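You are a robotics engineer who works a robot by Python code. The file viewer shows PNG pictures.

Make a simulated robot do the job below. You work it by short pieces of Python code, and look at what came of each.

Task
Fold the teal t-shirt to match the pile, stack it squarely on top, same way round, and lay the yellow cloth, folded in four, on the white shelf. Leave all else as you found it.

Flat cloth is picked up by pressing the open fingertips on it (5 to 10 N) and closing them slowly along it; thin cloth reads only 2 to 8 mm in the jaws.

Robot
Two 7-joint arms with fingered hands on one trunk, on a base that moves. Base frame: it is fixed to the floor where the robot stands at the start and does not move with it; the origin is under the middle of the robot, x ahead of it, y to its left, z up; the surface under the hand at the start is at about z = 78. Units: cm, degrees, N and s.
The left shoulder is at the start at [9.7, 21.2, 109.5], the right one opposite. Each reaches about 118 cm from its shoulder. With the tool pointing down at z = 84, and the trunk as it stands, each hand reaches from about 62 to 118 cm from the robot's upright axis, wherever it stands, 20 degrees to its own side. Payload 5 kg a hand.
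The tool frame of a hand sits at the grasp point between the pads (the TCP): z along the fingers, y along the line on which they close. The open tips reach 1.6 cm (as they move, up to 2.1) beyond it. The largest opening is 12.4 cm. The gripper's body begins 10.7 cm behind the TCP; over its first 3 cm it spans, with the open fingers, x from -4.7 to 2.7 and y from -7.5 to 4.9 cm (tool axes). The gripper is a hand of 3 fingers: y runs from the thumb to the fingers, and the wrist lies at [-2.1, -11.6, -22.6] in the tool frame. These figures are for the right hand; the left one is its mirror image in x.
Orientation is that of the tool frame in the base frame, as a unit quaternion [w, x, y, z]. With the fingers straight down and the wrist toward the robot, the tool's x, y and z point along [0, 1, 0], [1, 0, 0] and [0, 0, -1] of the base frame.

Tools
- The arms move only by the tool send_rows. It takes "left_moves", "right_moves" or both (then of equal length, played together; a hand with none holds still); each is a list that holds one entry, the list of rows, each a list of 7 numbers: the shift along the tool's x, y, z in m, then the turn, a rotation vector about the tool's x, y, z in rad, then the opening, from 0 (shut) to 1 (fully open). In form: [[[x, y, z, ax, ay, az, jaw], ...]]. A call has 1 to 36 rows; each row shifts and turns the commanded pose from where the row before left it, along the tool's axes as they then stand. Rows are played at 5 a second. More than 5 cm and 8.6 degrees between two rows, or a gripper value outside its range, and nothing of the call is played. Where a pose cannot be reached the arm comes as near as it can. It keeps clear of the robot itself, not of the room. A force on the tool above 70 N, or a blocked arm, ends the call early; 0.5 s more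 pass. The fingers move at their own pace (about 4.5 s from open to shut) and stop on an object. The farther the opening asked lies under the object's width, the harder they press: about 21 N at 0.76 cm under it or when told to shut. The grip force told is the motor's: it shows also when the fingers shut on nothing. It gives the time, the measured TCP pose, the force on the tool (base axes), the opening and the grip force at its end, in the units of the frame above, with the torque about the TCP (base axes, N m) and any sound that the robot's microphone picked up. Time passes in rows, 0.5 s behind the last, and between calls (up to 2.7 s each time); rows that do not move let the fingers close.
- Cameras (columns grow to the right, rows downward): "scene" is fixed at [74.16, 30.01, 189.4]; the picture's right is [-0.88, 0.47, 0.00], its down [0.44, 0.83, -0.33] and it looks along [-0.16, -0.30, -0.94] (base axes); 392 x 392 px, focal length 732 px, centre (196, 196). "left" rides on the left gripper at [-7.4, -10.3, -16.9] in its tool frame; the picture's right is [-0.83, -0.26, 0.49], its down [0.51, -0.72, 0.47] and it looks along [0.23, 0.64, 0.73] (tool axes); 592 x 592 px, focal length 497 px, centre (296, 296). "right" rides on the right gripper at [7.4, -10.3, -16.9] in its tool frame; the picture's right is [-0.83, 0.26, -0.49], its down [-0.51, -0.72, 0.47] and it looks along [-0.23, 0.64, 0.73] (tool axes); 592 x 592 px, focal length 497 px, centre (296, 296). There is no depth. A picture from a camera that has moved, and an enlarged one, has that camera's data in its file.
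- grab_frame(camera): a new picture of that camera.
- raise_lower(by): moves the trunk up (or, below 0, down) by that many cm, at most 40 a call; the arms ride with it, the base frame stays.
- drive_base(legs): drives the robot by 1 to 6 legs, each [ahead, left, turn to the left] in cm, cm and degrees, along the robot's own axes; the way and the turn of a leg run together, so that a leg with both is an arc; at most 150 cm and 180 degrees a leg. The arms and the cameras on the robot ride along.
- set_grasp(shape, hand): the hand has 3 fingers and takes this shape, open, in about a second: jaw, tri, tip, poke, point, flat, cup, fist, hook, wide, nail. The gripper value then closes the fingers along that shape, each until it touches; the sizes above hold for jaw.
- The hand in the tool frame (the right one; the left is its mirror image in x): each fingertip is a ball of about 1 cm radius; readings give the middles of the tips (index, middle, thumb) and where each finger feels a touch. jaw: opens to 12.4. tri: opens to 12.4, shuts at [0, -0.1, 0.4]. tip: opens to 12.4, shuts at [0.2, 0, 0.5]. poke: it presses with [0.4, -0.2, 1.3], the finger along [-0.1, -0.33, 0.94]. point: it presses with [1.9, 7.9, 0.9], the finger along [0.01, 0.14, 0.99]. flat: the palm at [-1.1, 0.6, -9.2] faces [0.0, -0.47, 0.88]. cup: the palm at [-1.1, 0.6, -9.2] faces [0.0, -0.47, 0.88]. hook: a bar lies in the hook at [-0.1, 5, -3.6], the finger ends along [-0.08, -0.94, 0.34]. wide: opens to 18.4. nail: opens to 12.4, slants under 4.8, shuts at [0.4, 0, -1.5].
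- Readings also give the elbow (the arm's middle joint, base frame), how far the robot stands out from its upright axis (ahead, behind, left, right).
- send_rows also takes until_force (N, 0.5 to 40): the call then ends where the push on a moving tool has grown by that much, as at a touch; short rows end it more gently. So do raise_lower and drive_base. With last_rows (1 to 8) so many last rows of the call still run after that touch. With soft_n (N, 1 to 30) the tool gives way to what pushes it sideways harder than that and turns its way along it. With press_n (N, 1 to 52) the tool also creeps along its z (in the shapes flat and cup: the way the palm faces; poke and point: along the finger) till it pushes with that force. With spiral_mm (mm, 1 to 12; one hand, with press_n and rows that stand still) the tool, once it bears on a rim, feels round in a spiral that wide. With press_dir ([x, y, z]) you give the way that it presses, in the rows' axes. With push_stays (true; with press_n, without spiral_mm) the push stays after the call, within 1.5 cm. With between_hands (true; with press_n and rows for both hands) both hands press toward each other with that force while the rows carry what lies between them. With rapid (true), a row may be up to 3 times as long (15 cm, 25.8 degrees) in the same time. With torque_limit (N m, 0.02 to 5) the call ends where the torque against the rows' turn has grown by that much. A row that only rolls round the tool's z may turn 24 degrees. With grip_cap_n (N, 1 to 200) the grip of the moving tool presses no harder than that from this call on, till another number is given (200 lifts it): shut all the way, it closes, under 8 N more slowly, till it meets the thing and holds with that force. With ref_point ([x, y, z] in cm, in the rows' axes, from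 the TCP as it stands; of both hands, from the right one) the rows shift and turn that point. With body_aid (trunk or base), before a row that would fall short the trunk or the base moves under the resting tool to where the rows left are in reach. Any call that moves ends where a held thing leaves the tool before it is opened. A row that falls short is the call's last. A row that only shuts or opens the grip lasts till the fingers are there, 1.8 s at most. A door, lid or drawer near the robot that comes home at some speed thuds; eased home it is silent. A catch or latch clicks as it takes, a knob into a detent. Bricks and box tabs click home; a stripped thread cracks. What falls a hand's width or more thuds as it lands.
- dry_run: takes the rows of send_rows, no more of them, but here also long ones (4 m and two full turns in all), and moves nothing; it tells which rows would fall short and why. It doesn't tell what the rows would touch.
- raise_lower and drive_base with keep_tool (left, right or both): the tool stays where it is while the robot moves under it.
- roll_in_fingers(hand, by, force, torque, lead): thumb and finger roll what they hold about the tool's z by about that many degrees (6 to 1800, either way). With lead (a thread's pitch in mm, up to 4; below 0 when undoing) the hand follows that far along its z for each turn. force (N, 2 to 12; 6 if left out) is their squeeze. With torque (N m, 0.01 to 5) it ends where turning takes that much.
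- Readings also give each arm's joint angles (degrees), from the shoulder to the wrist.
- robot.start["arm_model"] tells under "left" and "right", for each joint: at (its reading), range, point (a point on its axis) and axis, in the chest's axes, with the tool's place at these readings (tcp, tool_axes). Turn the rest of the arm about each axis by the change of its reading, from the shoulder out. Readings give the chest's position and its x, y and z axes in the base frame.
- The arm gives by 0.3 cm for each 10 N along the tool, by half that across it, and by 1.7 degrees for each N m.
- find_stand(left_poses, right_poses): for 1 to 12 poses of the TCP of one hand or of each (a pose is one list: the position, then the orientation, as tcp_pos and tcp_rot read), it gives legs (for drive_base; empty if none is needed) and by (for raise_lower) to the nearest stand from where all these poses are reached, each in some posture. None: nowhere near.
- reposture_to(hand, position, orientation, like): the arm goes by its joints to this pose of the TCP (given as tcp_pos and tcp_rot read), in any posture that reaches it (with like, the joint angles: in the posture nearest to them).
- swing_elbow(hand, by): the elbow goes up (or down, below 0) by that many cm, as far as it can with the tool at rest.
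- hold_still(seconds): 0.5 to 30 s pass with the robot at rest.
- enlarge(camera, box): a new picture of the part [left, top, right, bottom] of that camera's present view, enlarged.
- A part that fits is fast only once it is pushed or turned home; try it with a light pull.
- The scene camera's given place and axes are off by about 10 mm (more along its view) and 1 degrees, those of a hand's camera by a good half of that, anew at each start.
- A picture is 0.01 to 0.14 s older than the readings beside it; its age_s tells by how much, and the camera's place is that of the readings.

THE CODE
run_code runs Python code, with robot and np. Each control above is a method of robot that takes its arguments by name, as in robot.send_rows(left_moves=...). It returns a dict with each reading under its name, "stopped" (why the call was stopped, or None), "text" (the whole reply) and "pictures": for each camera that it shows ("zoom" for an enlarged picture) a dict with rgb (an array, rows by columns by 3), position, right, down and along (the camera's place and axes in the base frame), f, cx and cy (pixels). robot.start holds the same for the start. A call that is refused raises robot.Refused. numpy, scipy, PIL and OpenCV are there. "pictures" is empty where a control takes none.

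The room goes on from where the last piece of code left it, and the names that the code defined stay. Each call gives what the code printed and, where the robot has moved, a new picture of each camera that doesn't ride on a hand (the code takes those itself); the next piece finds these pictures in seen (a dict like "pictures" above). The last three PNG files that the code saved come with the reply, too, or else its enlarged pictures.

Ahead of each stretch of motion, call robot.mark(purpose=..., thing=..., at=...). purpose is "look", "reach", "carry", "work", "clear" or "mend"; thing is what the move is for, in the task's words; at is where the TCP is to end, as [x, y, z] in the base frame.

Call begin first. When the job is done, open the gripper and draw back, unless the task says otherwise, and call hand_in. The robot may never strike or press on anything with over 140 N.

Request:
begin()

```text
The code runs in /workdir/runs/start0.
t: 0.0
left_tcp_pos: [60.76, 29.22, 89.87]
left_tcp_rot: [-0.004, 0.707, 0.708, 0.0]
left_contact_force: [0.0, 0.0, 0.0]
left_torque: [0.0, 0.0, 0.0]
left_opening: 12.39
left_grasp_force: 0.0
left_shape: jaw
left_fingertips: [[-0.81, 7.04, 0.44], [1.65, 7.24, 0.45], [0.01, -7.23, 0.2]]
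left_joint angles: [65.9, 53.7, -12.6, 136.4, 50.8, -103.5, 43.6]
left_elbow: [27.31, 59.3, 86.2]
right_tcp_pos: [58.02, -13.84, 99.88]
right_tcp_rot: [0.001, 0.705, 0.709, -0.003]
right_contact_force: [0.0, 0.0, 0.0]
right_torque: [0.0, 0.0, 0.0]
right_opening: 12.36
right_grasp_force: 0.0
right_shape: jaw
right_fingertips: [[0.96, 7.13, 0.37], [-1.61, 7.15, 0.43], [0.01, -7.25, 0.15]]
right_joint angles: [114.6, 50.9, -55.9, 138.6, 66.2, -106.5, 74.9]
right_elbow: [42.0, -56.4, 105.2]
trunk travel left (down, up): [-28.4, 28.0]
robot x, y, heading: [0.05, 0.18, -0.2]
stands out: [70.0, 30.0, 69.0, 66.0]
chest position: [8.09, 0.01, 110.65]
chest axes: [[0.8118, 0.0, -0.584], [0.0, 1.0, 0.0], [0.584, 0.0, 0.8118]]
at 0 s; pictures: scene
```

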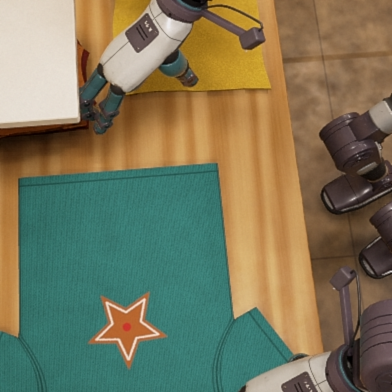

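```python
import os, json
from PIL import Image
print(robot.start.keys())
def save(p,name):
    Image.fromarray(np.asarray(p['rgb']).astype(np.uint8)).save(name)
P={}
for c in ['scene','left','right']:
    r=robot.grab_frame(camera=c)
    p=r['pictures'][c]; P[c]=p
    print(c,{k:(np.round(v,3).tolist() if k!='rgb' else np.asarray(v).shape) for k,v in p.items()})
    im=Image.fromarray(np.asarray(p['rgb']).astype(np.uint8))
    im=im.resize((1000,1000),Image.LANCZOS); im.save(c+'0.png')
print(robot.start['arm_model'])
```

```text
dict_keys(['stopped', 'text', 't', 'left_tcp_pos', 'left_tcp_rot', 'left_contact_force', 'left_torque', 'left_opening', 'left_grasp_force', 'left_shape', 'left_fingertips', 'left_joint angles', 'left_elbow', 'right_tcp_pos', 'right_tcp_rot', 'right_contact_force', 'right_torque', 'right_opening', 'right_grasp_force', 'right_shape', 'right_fingertips', 'right_joint angles', 'right_elbow', 'trunk travel left (down, up)', 'robot x, y, heading', 'stands out', 'chest position', 'chest axes', 'pictures', 'arm_model'])
scene {'position': [74.16, 30.01, 189.4], 'right': [-0.885, 0.466, 0.0], 'down': [0.439, 0.834, -0.334], 'along': [-0.156, -0.295, -0.943], 'f': 731.5, 'cx': 196.0, 'cy': 196.0, 'age_s': 0.073, 'rgb': (392, 392, 3)}
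left {'position': [50.64, 21.7, 106.78], 'right': [-0.262, -0.828, -0.495], 'down': [-0.726, 0.508, -0.465], 'along': [0.636, 0.237, -0.734], 'f': 496.6, 'cx': 296.0, 'cy': 296.0, 'age_s': 0.084, 'rgb': (592, 592, 3)}
right {'position': [47.64, -6.4, 116.86], 'right': [0.268, -0.826, 0.495], 'down': [-0.72, -0.514, -0.467], 'along': [0.64, -0.231, -0.733], 'f': 496.6, 'cx': 296.0, 'cy': 296.0, 'age_s': 0.07, 'rgb': (592, 592, 3)}
{'left': {'at': [65.87, 53.72, -12.57, 136.45, 50.84, -103.46, 43.63], 'range': [[-66.0, 170.0], [-23.0, 147.0], [-147.0, 147.0], [2.0, 144.0], [-164.0, 164.0], [-115.0, 115.0], [-172.0, 172.0]], 'point': [[2.0, 12.79, 0.0], [2.0, 21.17, 0.0], [9.75, 32.74, -3.47], [29.84, 59.28, -8.63], [32.55, 51.43, 3.35], [32.36, 31.22, 25.56], [37.61, 31.24, 23.9]], 'axis': [[0.0, -1.0, 0.0], [0.4088, 0.0, 0.9126], [-0.54, -0.8062, 0.2419], [0.6291, -0.5775, -0.5203], [0.0061, 0.673, -0.7396], [-0.2054, -0.723, -0.6596], [-0.9532, -0.0049, 0.3023]], 'slides': [False, False, False, False, False, False, False], 'tcp': [54.87, 29.21, 13.89], 'tool_axes': [[-0.0044, 1.0, 0.0025], [0.8151, 0.0021, 0.5793], [0.5793, 0.0046, -0.8151]]}, 'right': {'at': [114.55, 50.94, -55.93, 138.61, 66.2, -106.5, 74.86], 'range': [[-66.0, 170.0], [-23.0, 147.0], [-147.0, 147.0], [2.0, 144.0], [-164.0, 164.0], [-115.0, 115.0], [-172.0, 172.0]], 'point': [[2.0, -12.8, 0.0], [2.0, -21.17, 0.0], [10.23, -32.32, 3.76], [30.68, -56.45, 15.32], [30.21, -43.77, 22.51], [24.29, -15.92, 32.04], [29.54, -15.92, 30.39]], 'axis': [[0.0, -1.0, 0.0], [0.4156, 0.0, -0.9096], [0.5732, -0.7765, 0.2619], [-0.7399, -0.353, 0.5727], [-0.1971, 0.9277, 0.3172], [0.29, -0.2539, 0.9227], [0.9539, -0.0008, -0.3]], 'slides': [False, False, False, False, False, False, False], 'tcp': [46.82, -13.84, 20.4], 'tool_axes':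 [[-0.0015, 1.0, -0.0074], [0.8137, 0.0055, 0.5813], [0.5813, -0.0052, -0.8137]]}}
at 0 s; pictures: scene0.png, left0.png, right0.png
```

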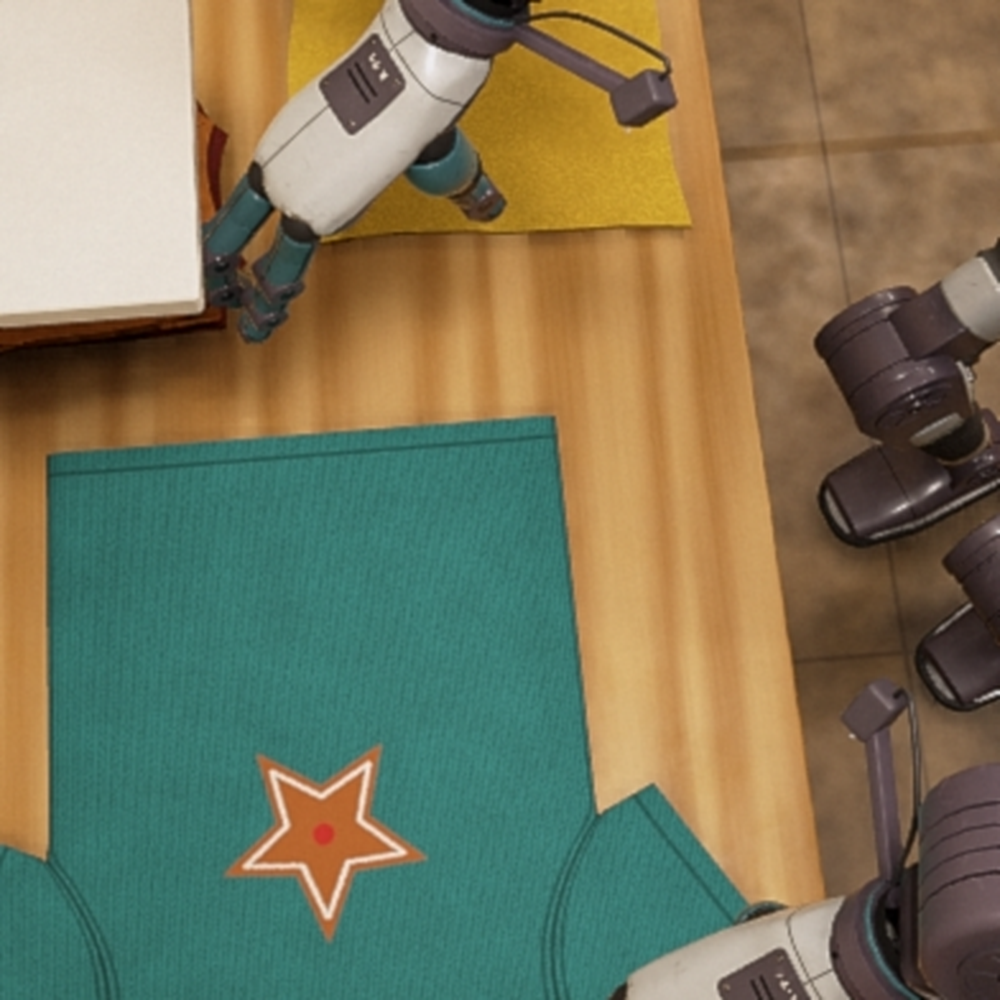

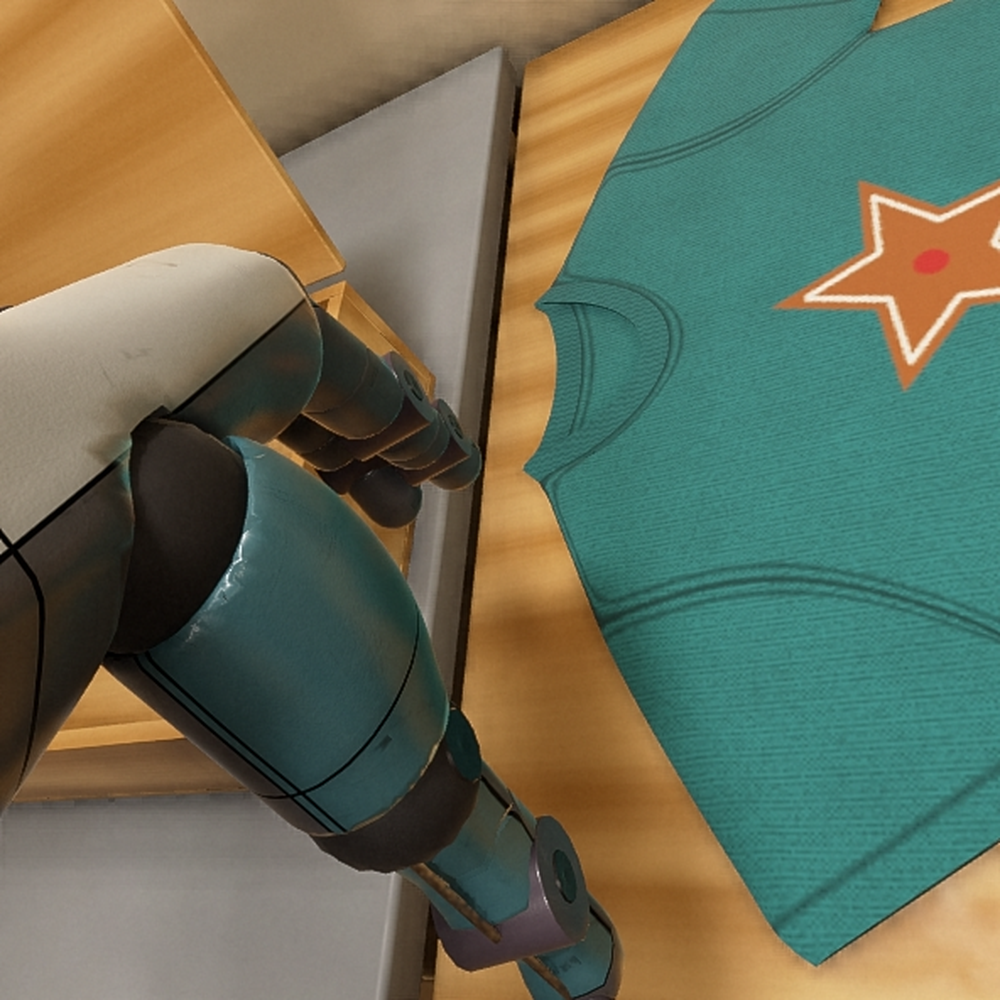

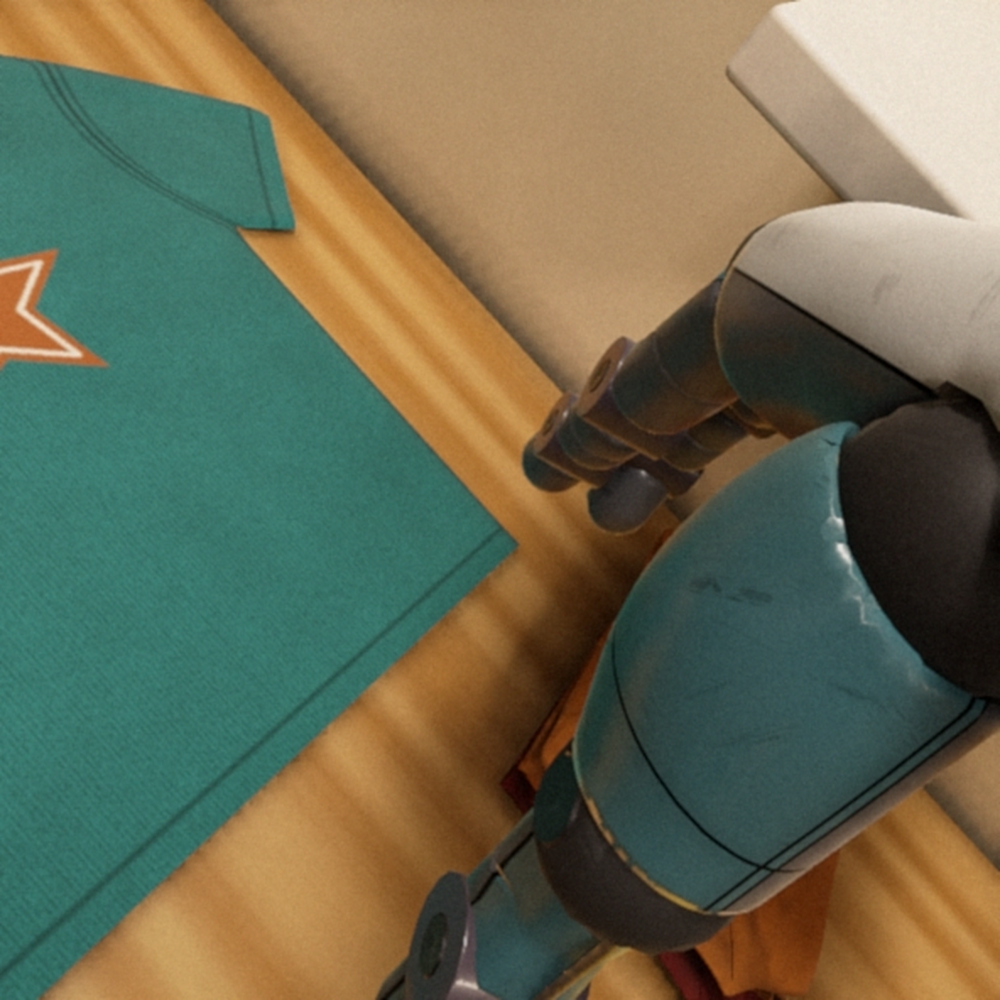

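```python
import cv2
from scipy.spatial.transform import Rotation as Rot
def cam(p): return np.array(p['position']),np.array(p['right']),np.array(p['down']),np.array(p['along']),p['f'],p['cx'],p['cy']
def ray(p,u,v):
    o,r,d,a,f,cx,cy=cam(p); w=a+r*(u-cx)/f+d*(v-cy)/f
    return o,w/np.linalg.norm(w)
def bp(p,u,v,z=78):
    o,w=ray(p,u,v); return o+w*(z-o[2])/w[2]
def proj(p,X):
    o,r,d,a,f,cx,cy=cam(p); X=np.asarray(X,float)-o
    M=np.linalg.inv(np.array([r,d,a]).T)
    c=X@M.T
    return np.stack([cx+f*c[...,0]/c[...,2],cy+f*c[...,1]/c[...,2]],-1),c[...,2]
def tri(obs):
    A=np.zeros((3,3));b=np.zeros(3)
    for p,u,v in obs:
        o,w=ray(p,u,v);M=np.eye(3)-np.outer(w,w);A+=M;b+=M@o
    X=np.linalg.solve(A,b)
    return X,[np.linalg.norm(np.cross(X-ray(p,u,v)[0],ray(p,u,v)[1])) for p,u,v in obs]
def ortho(p,xr=(20,130),yr=(-70,70),z=78,s=8,grid=10):
    # picture up = +x, picture left = +y
    W=int((yr[1]-yr[0])*s);H=int((xr[1]-xr[0])*s)
    jj,ii=np.meshgrid(np.arange(W),np.arange(H))
    X=np.stack([xr[1]-ii/s,yr[1]-jj/s,np.full(ii.shape,z)],-1)
    uv,dep=proj(p,X); uv[dep<=0]=-10
    im=cv2.remap(np.asarray(p['rgb']).astype(np.uint8),(uv[...,0]-.5).astype(np.float32),(uv[...,1]-.5).astype(np.float32),cv2.INTER_CUBIC)
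    if grid:
        for x in np.arange(np.ceil(xr[0]/grid)*grid,xr[1],grid):
            i=int((xr[1]-x)*s); ov=im.copy();cv2.line(ov,(0,i),(W,i),(255,255,255),1);im=cv2.addWeighted(im,.6,ov,.4,0);cv2.putText(im,'%g'%x,(2,i-2),0,.45,(255,255,255),1)
        for y in np.arange(np.ceil(yr[0]/grid)*grid,yr[1],grid):
            j=int((yr[1]-y)*s); ov=im.copy();cv2.line(ov,(j,0),(j,H),(255,255,255),1);im=cv2.addWeighted(im,.6,ov,.4,0);cv2.putText(im,'%g'%y,(j+2,12),0,.45,(255,255,255),1)
    return im
for c in P: Image.fromarray(ortho(P[c])).save('o_'+c+'.png')
```

```text
at 0 s; pictures: o_scene.png, o_left.png, o_right.png
```

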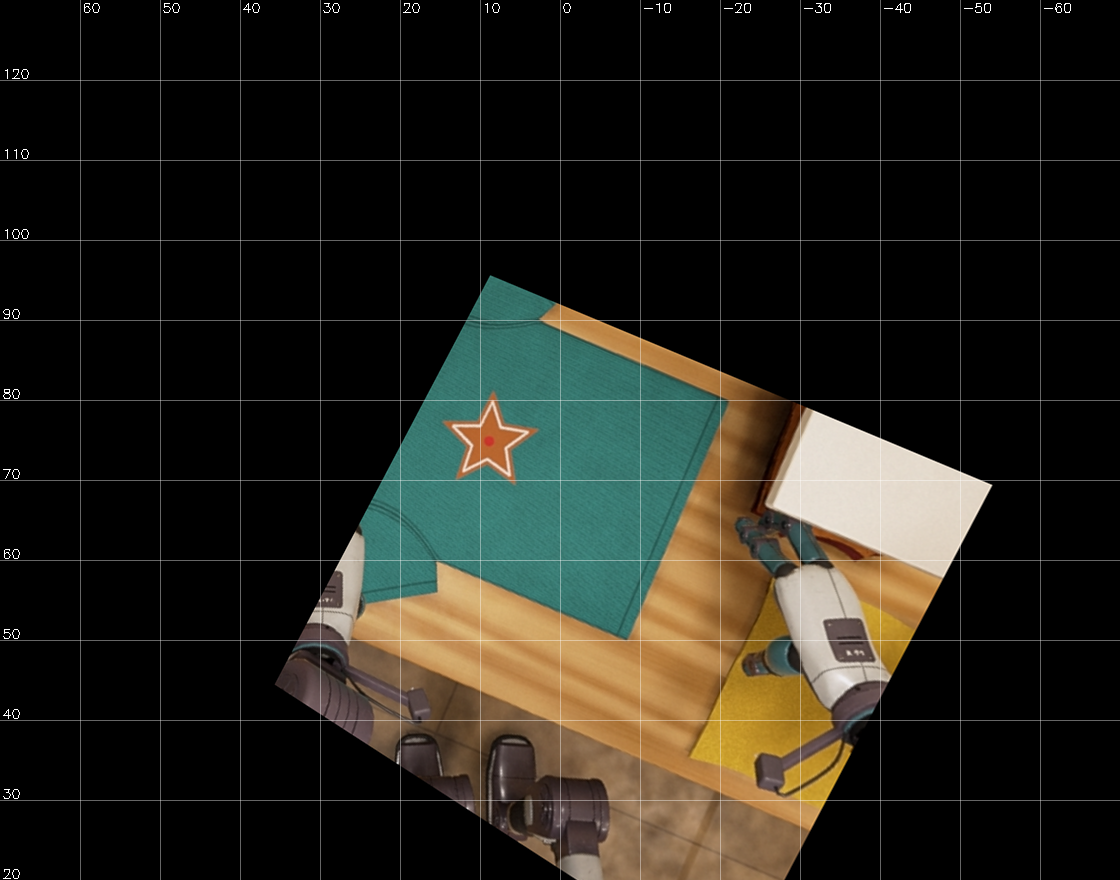

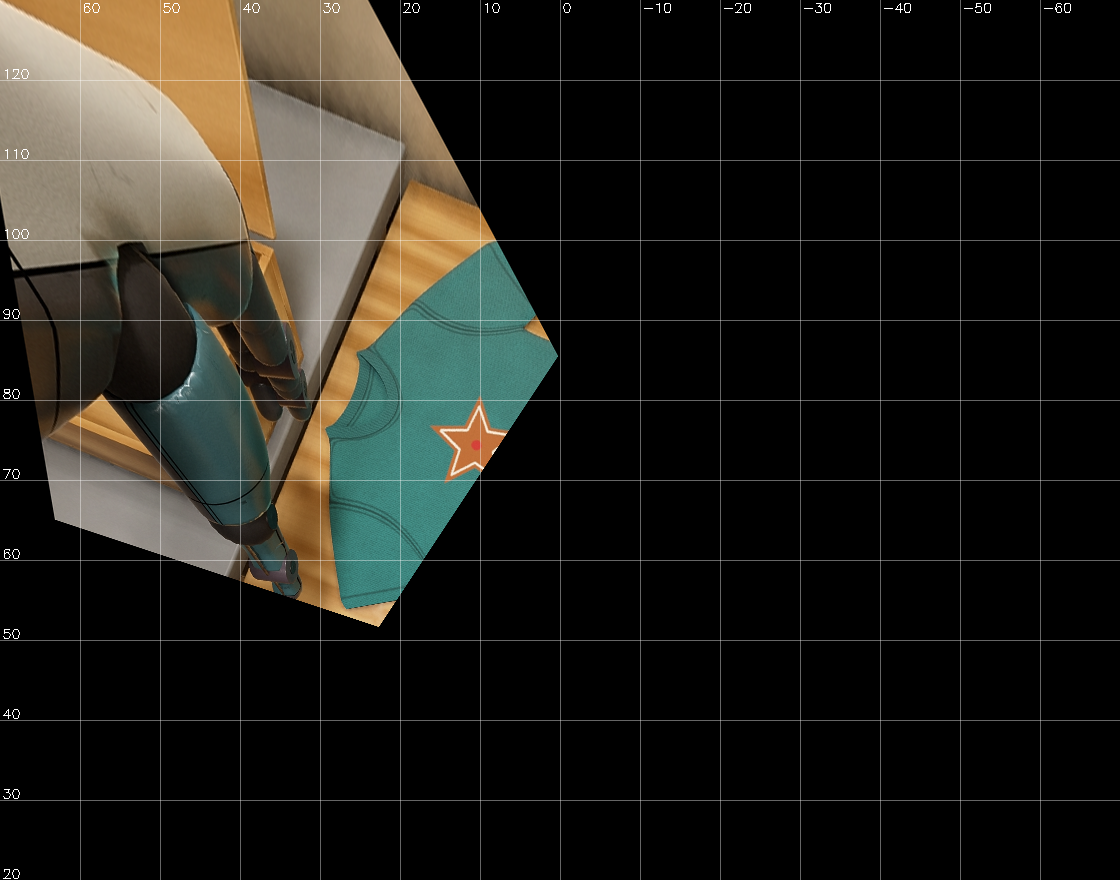

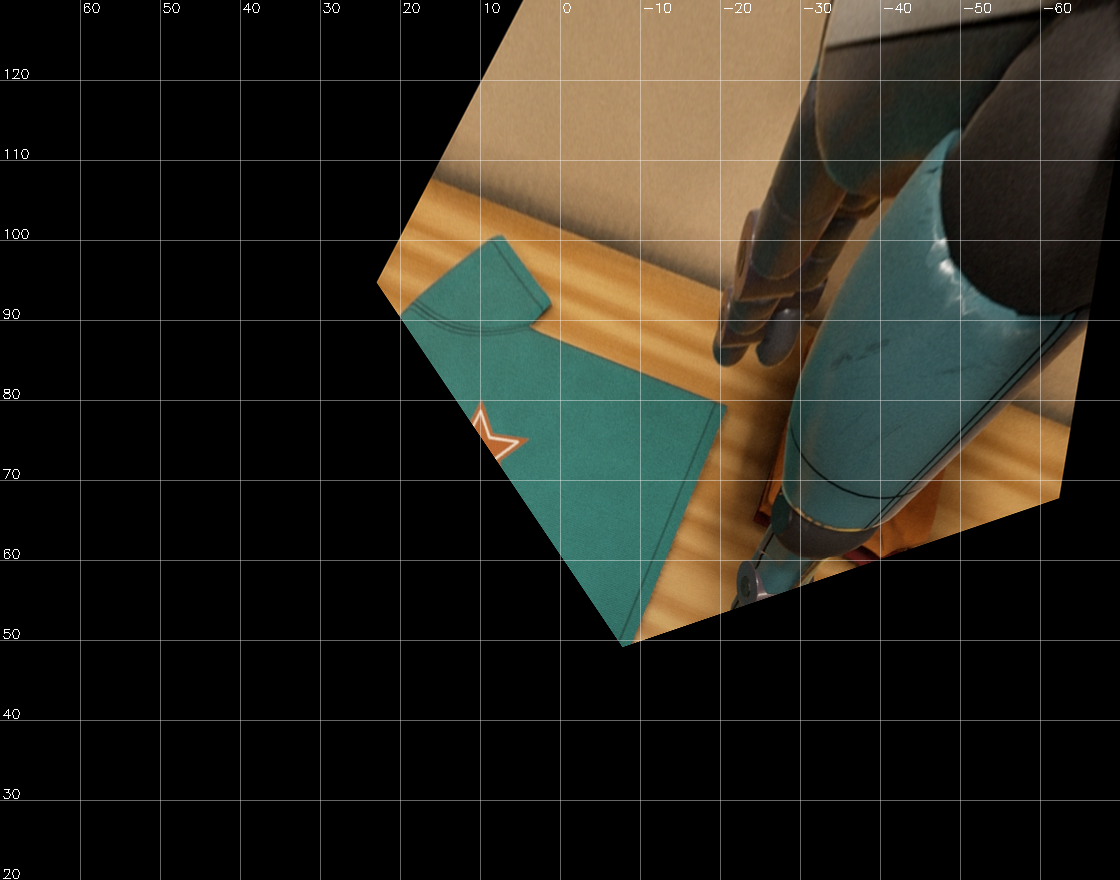

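```python
k=392/1000;kk=592/1000
print(tri([(P['scene'],203*k,300*k),(P['right'],775*kk,5*kk)]))
print(tri([(P['scene'],204*k,313*k),(P['right'],727*kk,70*kk)]))
print('star',tri([(P['scene'],323*k,833*k),(P['left'],931*kk,262*kk)]))
print('hem far',tri([(P['scene'],48*k,455*k),(P['right'],518*kk,545*kk)]))
print('pit far',tri([(P['scene'],48*k,860*k),(P['right'],238*kk,230*kk),(P['left'],872*kk,32*kk)]))
r=robot.enlarge(camera='scene',box=[0,0,150,150]); save(r['pictures']['zoom'],'z1.png')
r=robot.enlarge(camera='right',box=[260,290,592,592]); save(r['pictures']['zoom'],'z2.png')
print(r['text'])
```

```text
(array([ 68.82108385,  -9.80363172, 111.31711044]), [np.float64(0.2819486419397395), np.float64(0.2819486419397307)])
(array([ 68.95940484,  -9.95797235, 109.66929979]), [np.float64(0.24263641382990545), np.float64(0.24263641382989734)])
star (array([75.09750362,  9.39417603, 77.08363686]), [np.float64(0.7490723827480457), np.float64(0.7490723827480394)])
hem far (array([ 79.92714449, -21.2328812 ,  77.21372667]), [np.float64(0.14185087474120944), np.float64(0.14185087474120636)])
pit far (array([90.05716654,  3.49620587, 77.32672726]), [np.float64(0.9688971829999413), np.float64(0.4283811864266325), np.float64(0.5753876753082997)])
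1.78 times; it has an f, cx and cy of its own
at 0 s; pictures: z1.png, z2.png
```

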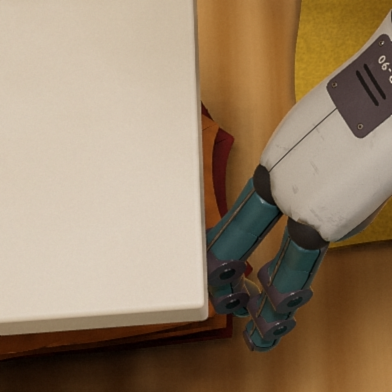

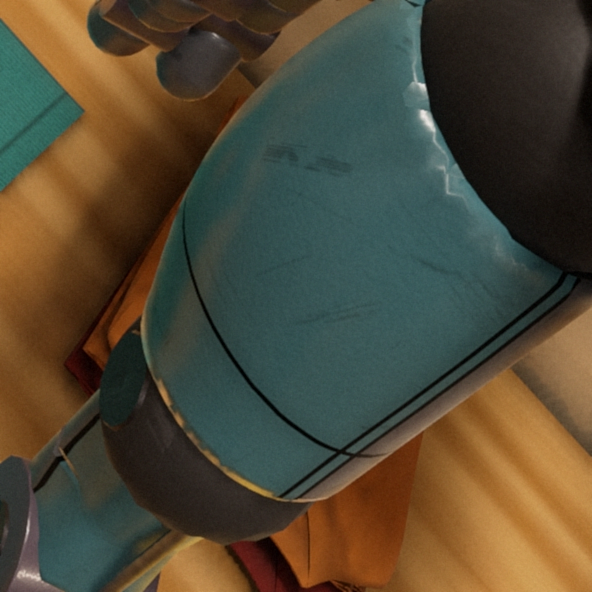

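```python
robot.mark(purpose='reach',thing='teal t-shirt (stand square to the table)',at=[28,-24,100])
r=robot.drive_base(legs=[[-22,6,-22.3]])
print(r['text'])
def grab(tag,cams=('scene','left','right'),size=1000):
    out={}
    for c in cams:
        p=robot.grab_frame(camera=c)['pictures'][c]; out[c]=p
        Image.fromarray(np.asarray(p['rgb']).astype(np.uint8)).resize((size,size),Image.LANCZOS).save(f'{c}_{tag}.png')
    return out
P1=grab('1')
```

```text
t: 2.3
left_tcp_pos: [46.67, 13.94, 89.87]
left_tcp_rot: [-0.004, 0.83, 0.557, 0.001]
left_contact_force: [0.1, 0.0, 0.0]
left_torque: [0.0, 0.02, 0.0]
left_opening: 12.39
left_grasp_force: 0.1
left_shape: jaw
left_fingertips: [[-0.81, 7.04, 0.44], [1.65, 7.24, 0.45], [0.01, -7.23, 0.2]]
left_joint angles: [65.9, 53.7, -12.6, 136.5, 50.8, -103.5, 43.6]
left_elbow: [27.19, 54.5, 86.21]
right_tcp_pos: [27.75, -24.79, 99.88]
right_tcp_rot: [0.0, 0.83, 0.558, -0.003]
right_contact_force: [-0.2, -0.1, -0.1]
right_torque: [0.01, -0.04, 0.0]
right_opening: 12.36
right_grasp_force: 0.1
right_shape: jaw
right_fingertips: [[0.96, 7.13, 0.37], [-1.61, 7.15, 0.43], [0.01, -7.25, 0.15]]
right_joint angles: [114.6, 50.9, -55.9, 138.6, 66.2, -106.5, 74.9]
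right_elbow: [-3.38, -58.01, 105.2]
trunk travel left (down, up): [-28.4, 28.0]
robot x, y, heading: [-20.89, 9.97, -22.5]
stands out: [70.0, 30.0, 69.0, 66.0]
chest position: [-13.1, 7.02, 110.66]
chest axes: [[0.7501, -0.3095, -0.5844], [0.3814, 0.9244, 0.0], [0.5402, -0.2229, 0.8115]]
at 2 s; pictures: scene, scene_1.png, left_1.png, right_1.png
```

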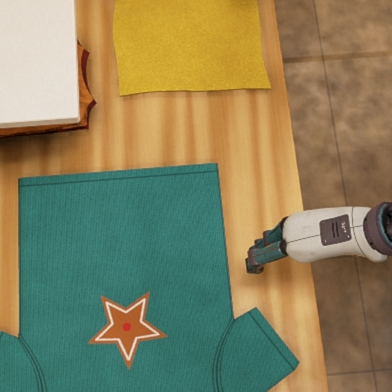

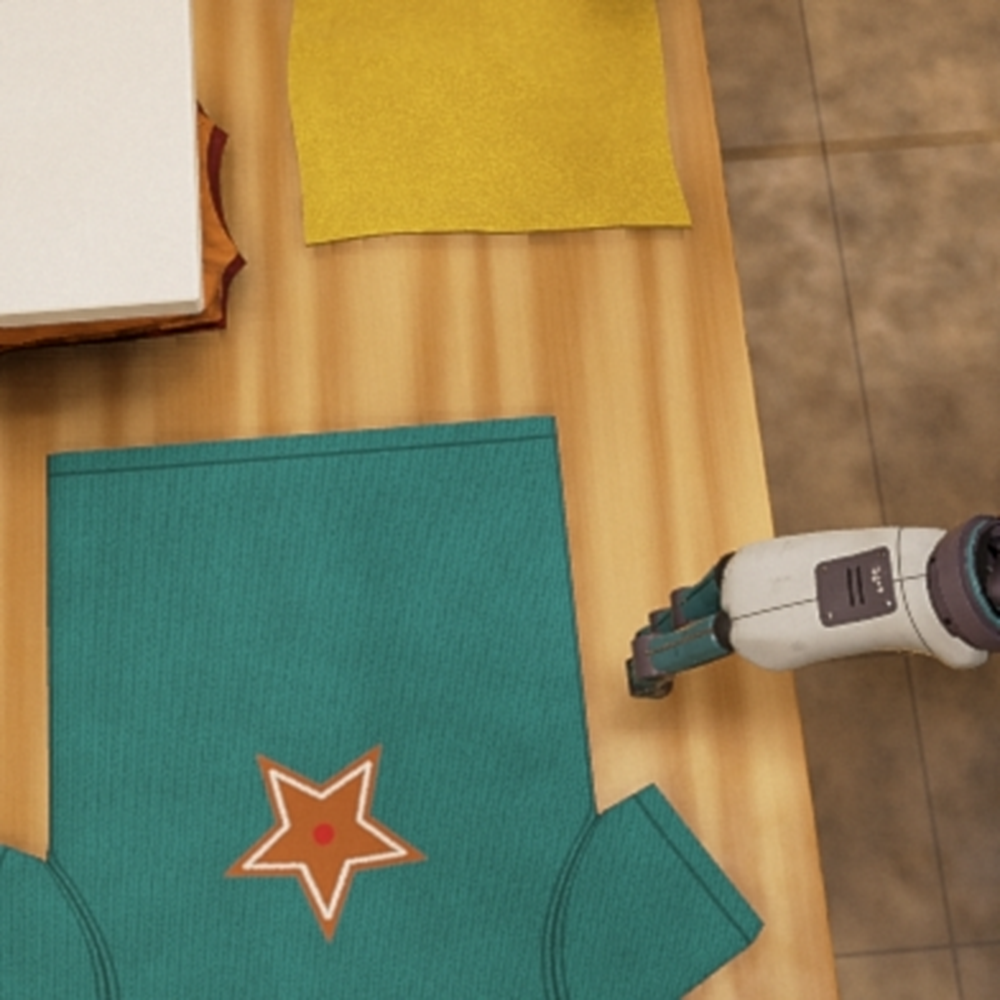

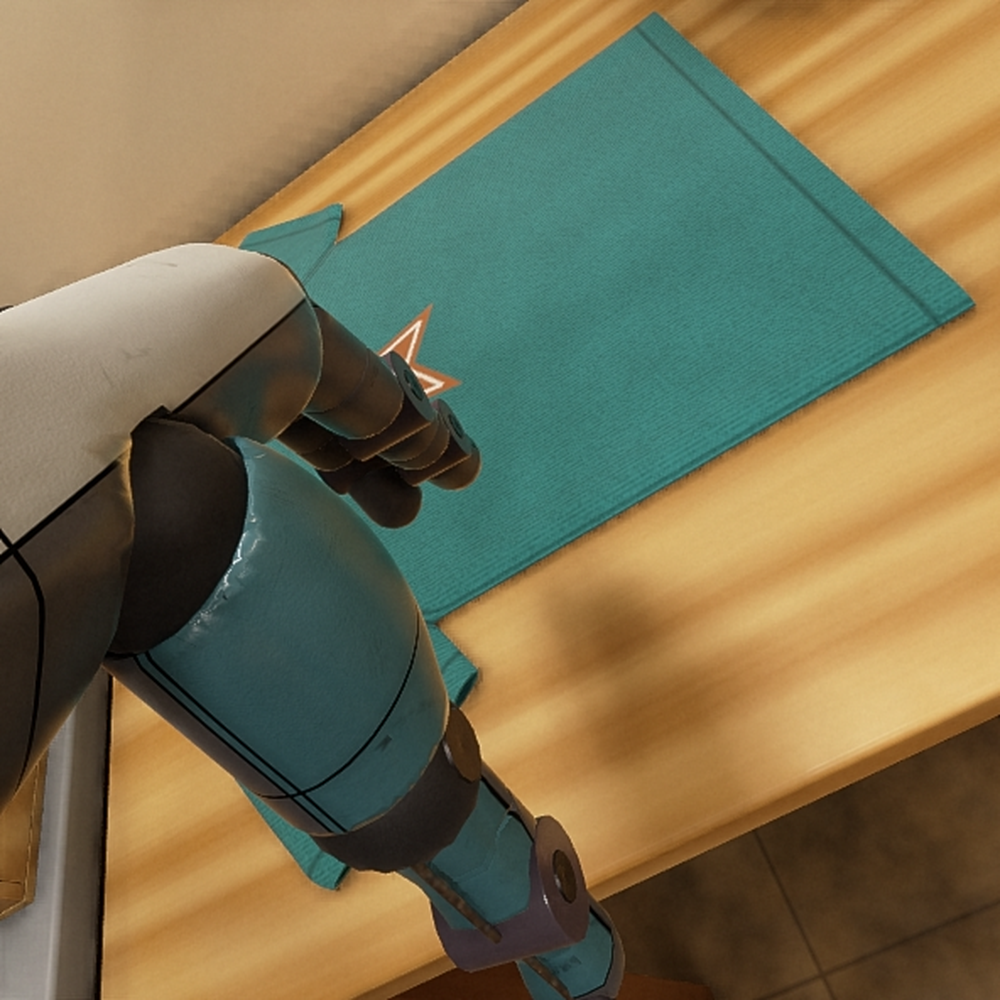

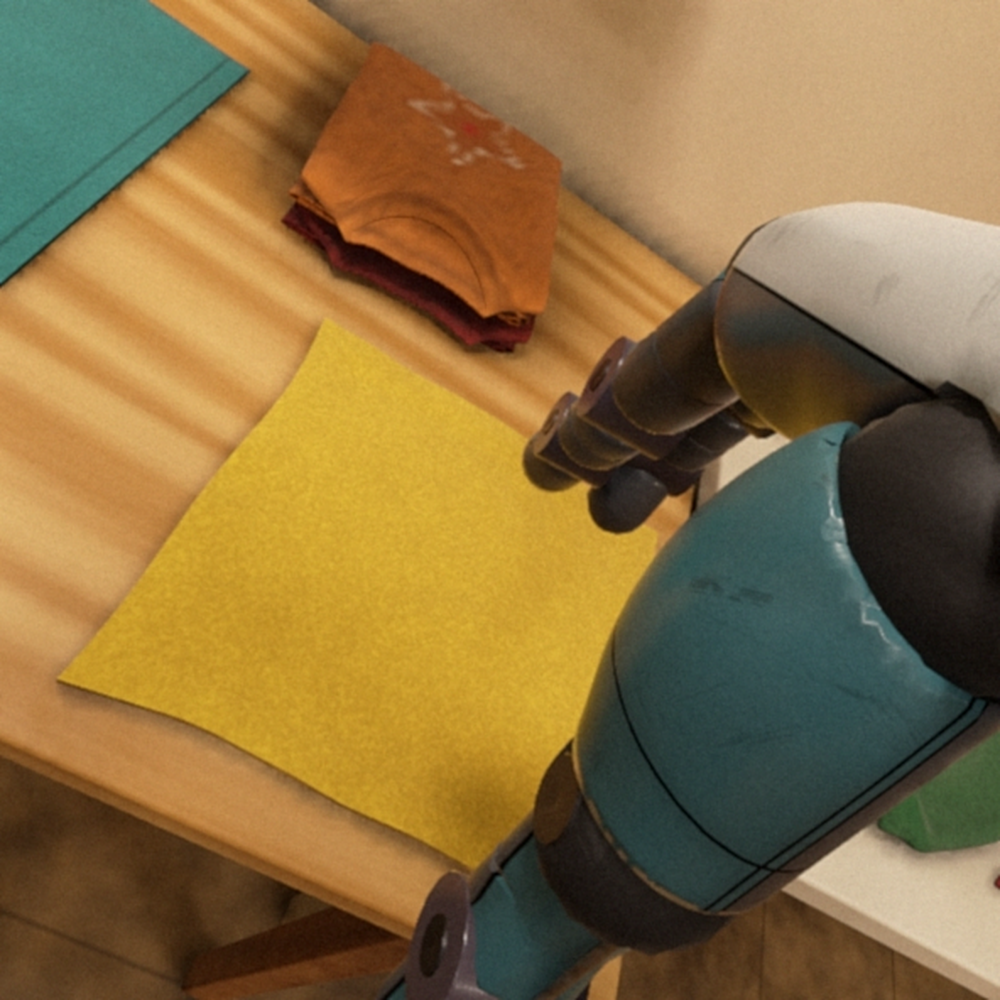

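```python
r=robot.enlarge(camera='right',box=[150,10,360,220]); Z1=r['pictures']['zoom']
Image.fromarray(Z1['rgb']).resize((1184,1184),Image.LANCZOS).save('z1.png')
TH=np.radians(-22.4)
RT=np.array([[np.cos(TH),-np.sin(TH),0],[np.sin(TH),np.cos(TH),0],[0,0,1]])  # table->base
def T2B(X): return np.asarray(X,float)@RT.T
def B2T(X): return np.asarray(X,float)@RT
def toT(p):
    q=dict(p)
    for k_ in ['position','right','down','along']: q[k_]=B2T(p[k_])
    return q
def orthoT(p,ur=(30,100),vr=(-40,70),z=77.5,s=10,grid=10): return ortho(toT(p),ur,vr,z,s,grid)
Image.fromarray(orthoT(P1['right'],ur=(30,100),vr=(-45,35),s=14)).save('o_r.png')
Image.fromarray(orthoT(P1['scene'],ur=(30,100),vr=(-25,65),s=12)).save('o_s.png')
```

```text
at 2 s; pictures: z1.png, o_r.png, o_s.png
```

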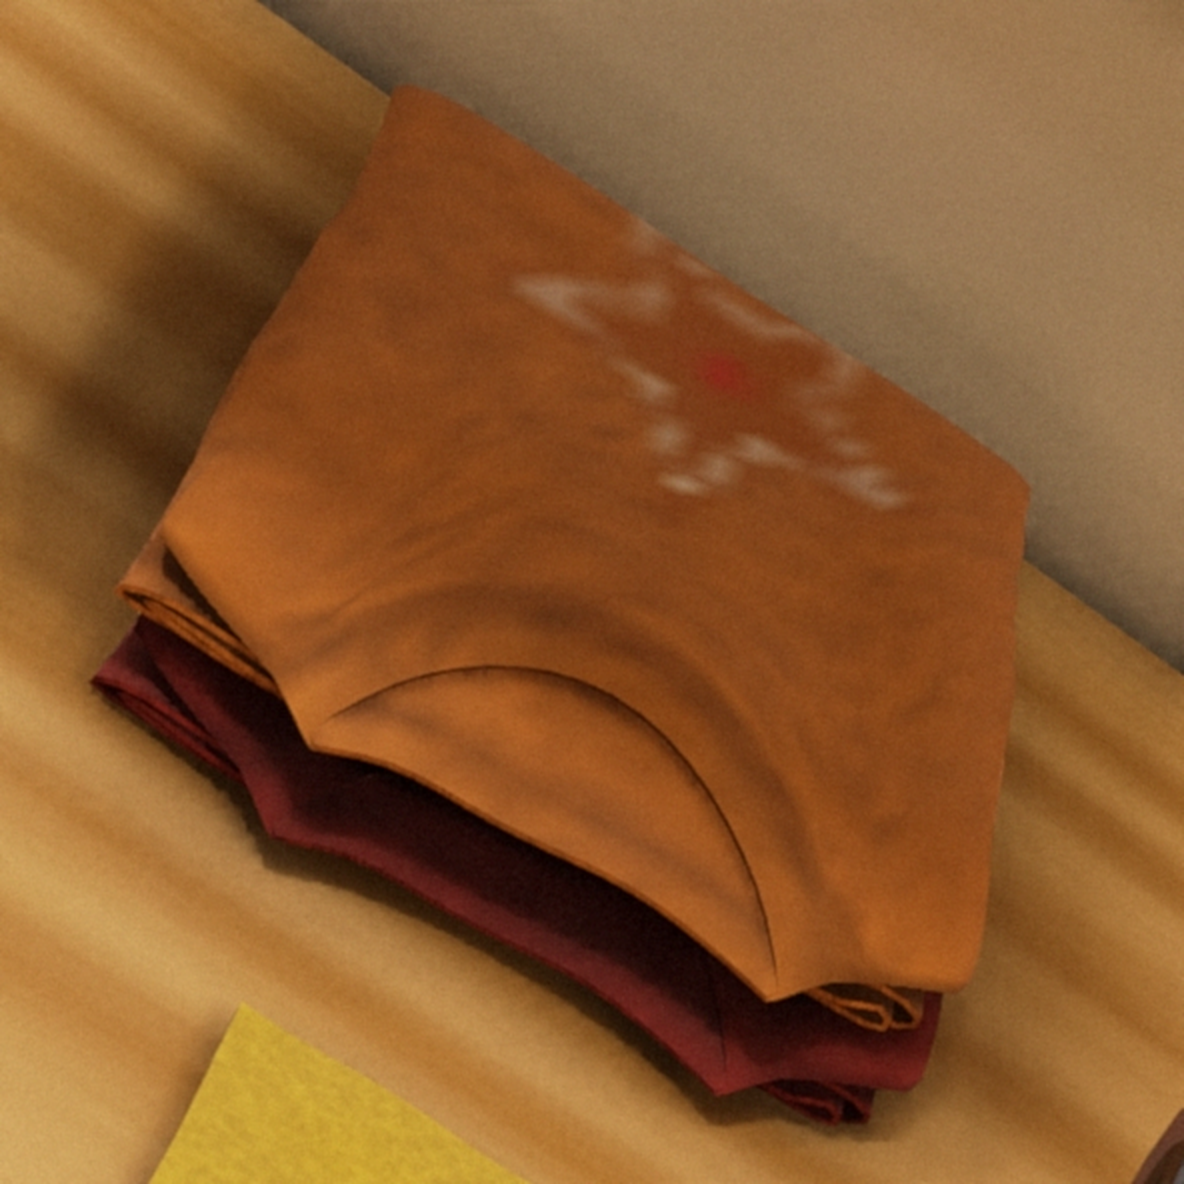

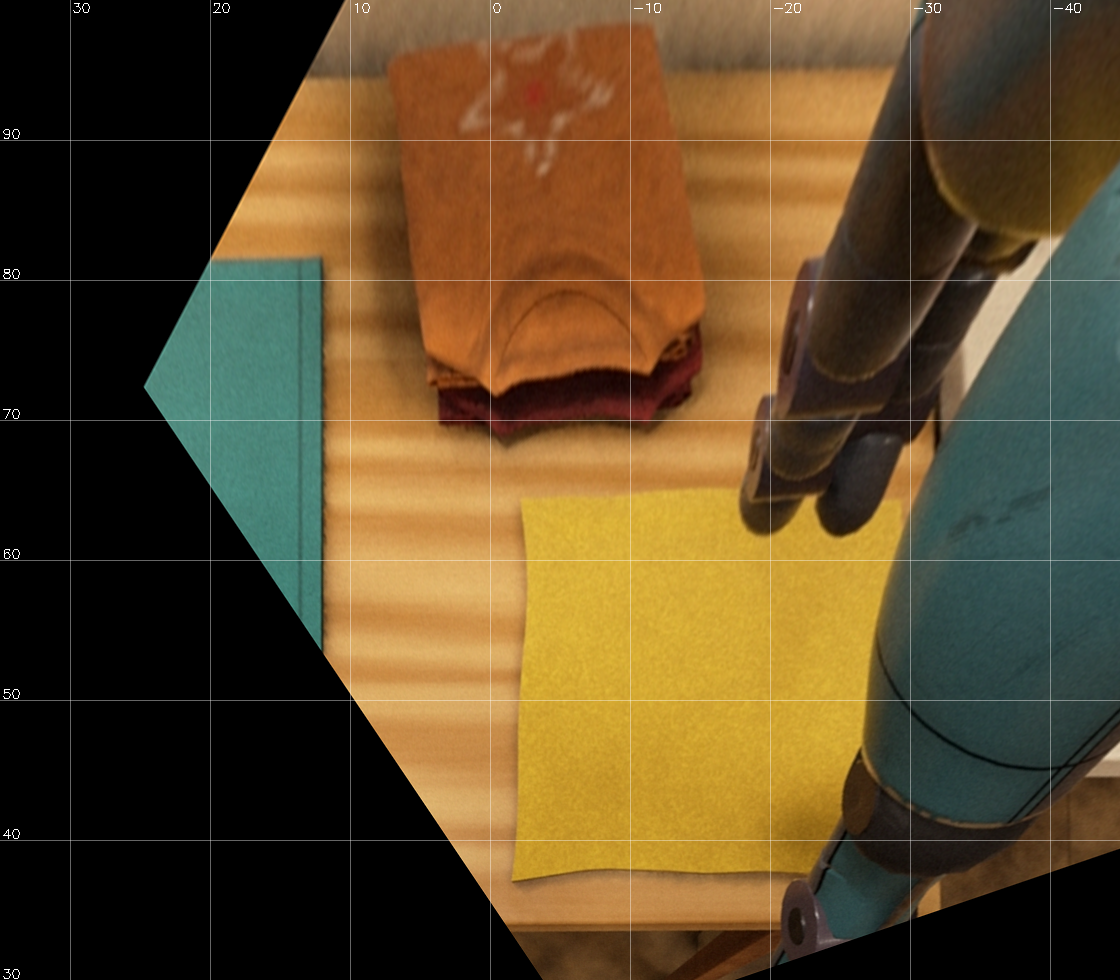

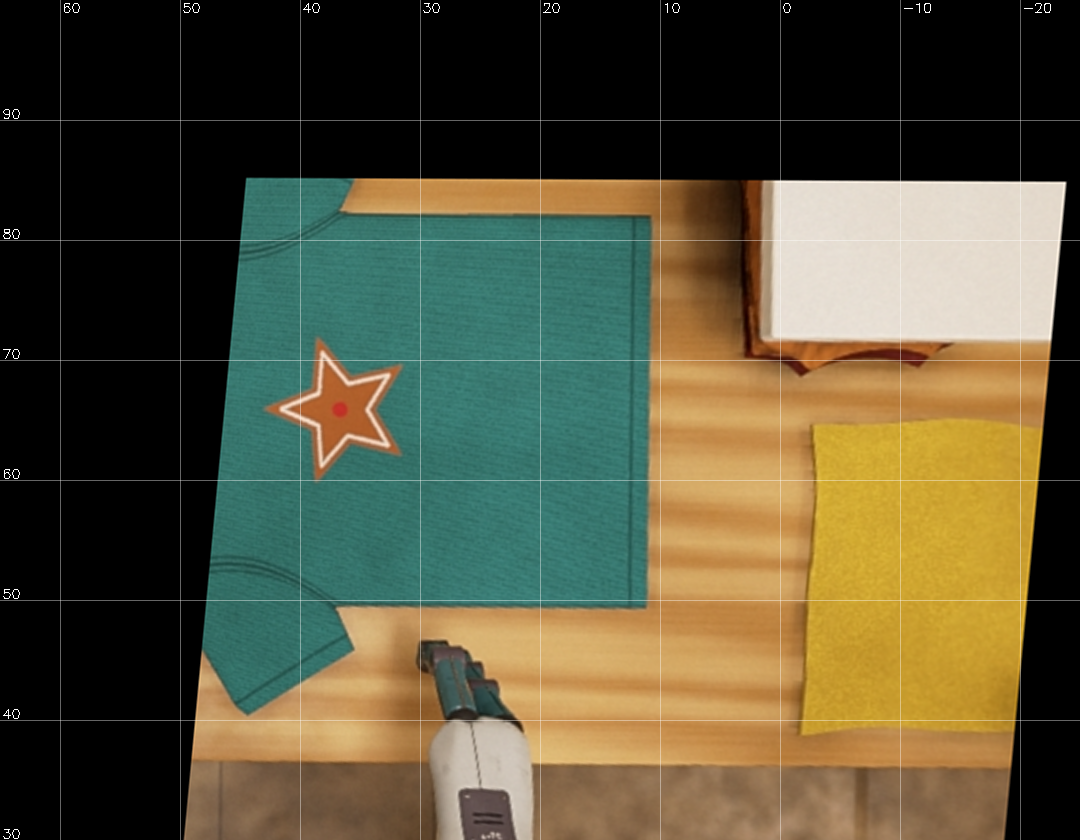

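```python
from scipy.optimize import least_squares
S0=robot.start; S1=r1=robot.grab_frame(camera='left'); print(S1.keys())
def q2R(q): return Rot.from_quat([q[1],q[2],q[3],q[0]]).as_matrix()
def corr(p,e):
    # e: 3 shift (cam axes, cm) + 3 rotvec (cam axes, rad)
    M=np.array([p['right'],p['down'],p['along']],float).T
    u,_,vt=np.linalg.svd(M); M=u@vt
    q=dict(p); q['position']=np.array(p['position'])+M@e[:3]
    M2=M@Rot.from_rotvec(e[3:]).as_matrix()
    q['right'],q['down'],q['along']=M2.T
    return q
views={'s':('scene',P['scene']),'l0':('left',P['left']),'r0':('right',P['right']),'l1':('left',P1['left']),'r1':('right',P1['right'])}
OB={'T0':{'s':(329,941),'l0':(776,307)},'T1':{'s':(225,876),'l0':(860,181),'r0':(56,250)},'T2':{'s':(257,754),'r0':(108,367),'l1':(431,304)},
'T3':{'s':(381,745),'l1':(461,382)},'T4':{'s':(427,857),'l0':(906,390)},'C':{'s':(323,833),'l0':(931,262)},
'hemF':{'s':(48,455),'r0':(518,545),'l1':(656,12),'r1':(249,72)},'hemN':{'s':(555,416),'l1':(975,304)},
'pitF':{'s':(48,861),'l0':(872,32),'r0':(238,230),'l1':(336,243)},'slNl':{'s':(654,783),'l1':(478,675)},'slNu':{'s':(763,927),'l0':(817,966),'l1':(335,889)},
'slFl':{'r0':(294,231),'l1':(341,204)},'yNL':{'s':(692,226),'r1':(58,680)},'yFL':{'s':(306,245),'r1':(326,318)}}
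names=list(OB)
def unpack(x): return {'scene':x[0:6],'left':x[6:12],'right':x[12:18]},x[18],x[19:22],x[22:].reshape(-1,3)
def res(x):
    E,zt,od,X=unpack(x); out=[]
    for n,Xp in zip(names,X):
        for v,uv in OB[n].items():
            c,p=views[v]; q=corr(p,E[c]); Xq=Xp
            if v in('l1','r1'): Xq=Rot.from_rotvec([0,0,od[2]]).apply(Xp)+[od[0],od[1],0]
            sc=p['rgb'].shape[0]/1000
            out+=list((proj(q,Xq)[0]/sc-np.array(uv))/2.5)
        out.append((Xp[2]-zt+(0.2 if n[0]=='y' else 0))/0.2)
    for c,(a,b) in {'scene':(0.8,0.8),'left':(0.4,0.45),'right':(0.4,0.45)}.items():
        out+=list(E[c][:3]/a)+list(np.degrees(E[c][3:])/b)
    out+=[od[0]/.2,od[1]/.2,np.degrees(od[2])/.15,(zt-78.3)/1.0]
    return np.array(out)
X0=[]
for n in names:
    v,uv=list(OB[n].items())[0]; p=views[v][1]; sc=p['rgb'].shape[0]/1000; X0.append(bp(p,uv[0]*sc,uv[1]*sc,77.8))
sol=least_squares(res,np.r_[np.zeros(18),77.8,0,0,0,np.ravel(X0)])
E,zt,od,X=unpack(sol.x); print(sol.cost,zt,od)
for c in E: print(c,E[c][:3].round(2),np.degrees(E[c][3:]).round(2))
for n,x in zip(names,X): print(n,B2T(x).round(2))
# fingertips in hand cams
for h,pp in (('left',P['left']),('right',P['right'])):
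    R=q2R(S0[h+'_tcp_rot']); t=np.array(S0[h+'_tcp_pos'])
    tips=np.array(S0[h+'_fingertips'])@R.T+t
    print(h,(proj(pp,tips)[0]/.592).round(0).tolist(),(proj(corr(pp,E[h]),tips)[0]/.592).round(0).tolist())
    print(' scene',(proj(corr(P['scene'],E['scene']),tips)[0]/.392).round(0).tolist())
```

```text
dict_keys(['stopped', 'text', 'taken', 'pictures'])
16.258053545714613 78.2024338041448 [-0.04522062 -0.0627876  -0.00045212]
scene [ 0.38  0.22 -0.75] [ 0.04  0.39 -0.53]
left [ 0.04  0.24 -1.  ] [ 0.32  0.24 -0.06]
right [-0.21 -0.21  1.01] [-0.04 -0.03  0.51]
T0 [64.67 43.58 78.24]
T1 [70.49 39.32 78.32]
T2 [68.28 32.17 78.23]
T3 [60.89 32.14 78.23]
T4 [58.62 39.25 78.29]
C [64.65 37.35 78.23]
hemF [80.85 11.49 78.05]
hemN [48.21 11.61 78.19]
pitF [81.09 37.34 78.06]
slNl [44.58 35.93 78.21]
slNu [39.14 44.81 78.06]
slFl [84.65 35.91 78.23]
yNL [37.58 -1.4  77.96]
yFL [63.71 -2.13 78.11]
left [[451.0, 468.0], [385.0, 505.0], [576.0, 1001.0]] [[448.0, 467.0], [385.0, 502.0], [566.0, 967.0]]
 scene [[569.0, 1064.0], [589.0, 1110.0], [816.0, 947.0]]
right [[547.0, 461.0], [613.0, 504.0], [425.0, 994.0]] [[556.0, 466.0], [625.0, 510.0], [436.0, 1037.0]]
 scene [[257.0, 313.0], [236.0, 275.0], [488.0, 187.0]]
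at 2 s; pictures: none, as the robot has not moved
```

```python
def C(p,c): return toT(corr(p,E[c]))
def zoom(c,box,name,size=1000):
    p=robot.enlarge(camera=c,box=box)['pictures']['zoom']
    Image.fromarray(p['rgb']).resize((size,size),Image.LANCZOS).save(name); return p
Zs=zoom('scene',[20,30,130,140],'z1.png')
Zl=zoom('left',[470,110,592,232],'z2.png')
Zr=zoom('right',[0,0,200,200],'z3.png')
for nm,uv in {'neckN':(524,468),'neckF':(535,304),'shN':(606,640),'shF':(611,168),'tabFL':(526,64),'pitF':(872,32),'neckfront':(640,335)}.items():
    print(nm,bp(C(P['left'],'left'),uv[0]*.592,uv[1]*.592,78.2).round(1))
for nm,uv in {'slFu':(268,113),'shF':(38,62)}.items():
    print(nm,bp(C(P['right'],'right'),uv[0]*.592,uv[1]*.592,78.2).round(1))
print('shelf',tri([(C(P['scene'],'scene'),203*k,300*k),(C(P['right'],'right'),775*kk,5*kk)]))
print(tri([(C(P['scene'],'scene'),204*k,313*k),(C(P['right'],'right'),727*kk,70*kk)]))
for uv in [(312,0),(370,42),(565,187),(705,283)]: print('wall',bp(C(P1['right'],'right'),uv[0]*.592,uv[1]*.592,77.9).round(1))
for uv in [(0,742),(400,930),(620,955)]: print('front',bp(C(P1['right'],'right'),uv[0]*.592,uv[1]*.592,77.9).round(1))
for uv in [(110,680),(103,990)]: print('leftend',bp(C(P1['left'],'left'),uv[0]*.592,uv[1]*.592,77.9).round(1))
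```

```text
neckN [59.4 55.9 78.2]
neckF [69.9 55.9 78.2]
shN [50.1 51.6 78.2]
shF [78.5 51.5 78.2]
tabFL [92.9 57.9 78.2]
pitF [80.8 37.4 78.2]
neckfront [65.5 50.  78.2]
slFu [90.4 45.  78.2]
shF [78.1 51.9 78.2]
shelf (array([ 66.67858471,  17.16094725, 110.88876563]), [np.float64(0.36894124004407236), np.float64(0.36894124004407597)])
(array([ 66.85002413,  17.10348313, 109.33510924]), [np.float64(0.35310861493118534), np.float64(0.35310861493117285)])
wall [94.1 12.5 77.9]
wall [94.1  7.1 77.9]
wall [ 93.7 -12.8  77.9]
wall [ 94.6 -28.5  77.9]
front [34.5 -1.  77.9]
front [ 34.2 -19.4  77.9]
front [ 37.3 -30.9  77.9]
leftend [56.4 58.3 77.9]
leftend [39.9 58.  77.9]
at 2 s; pictures: z1.png, z2.png, z3.png
```

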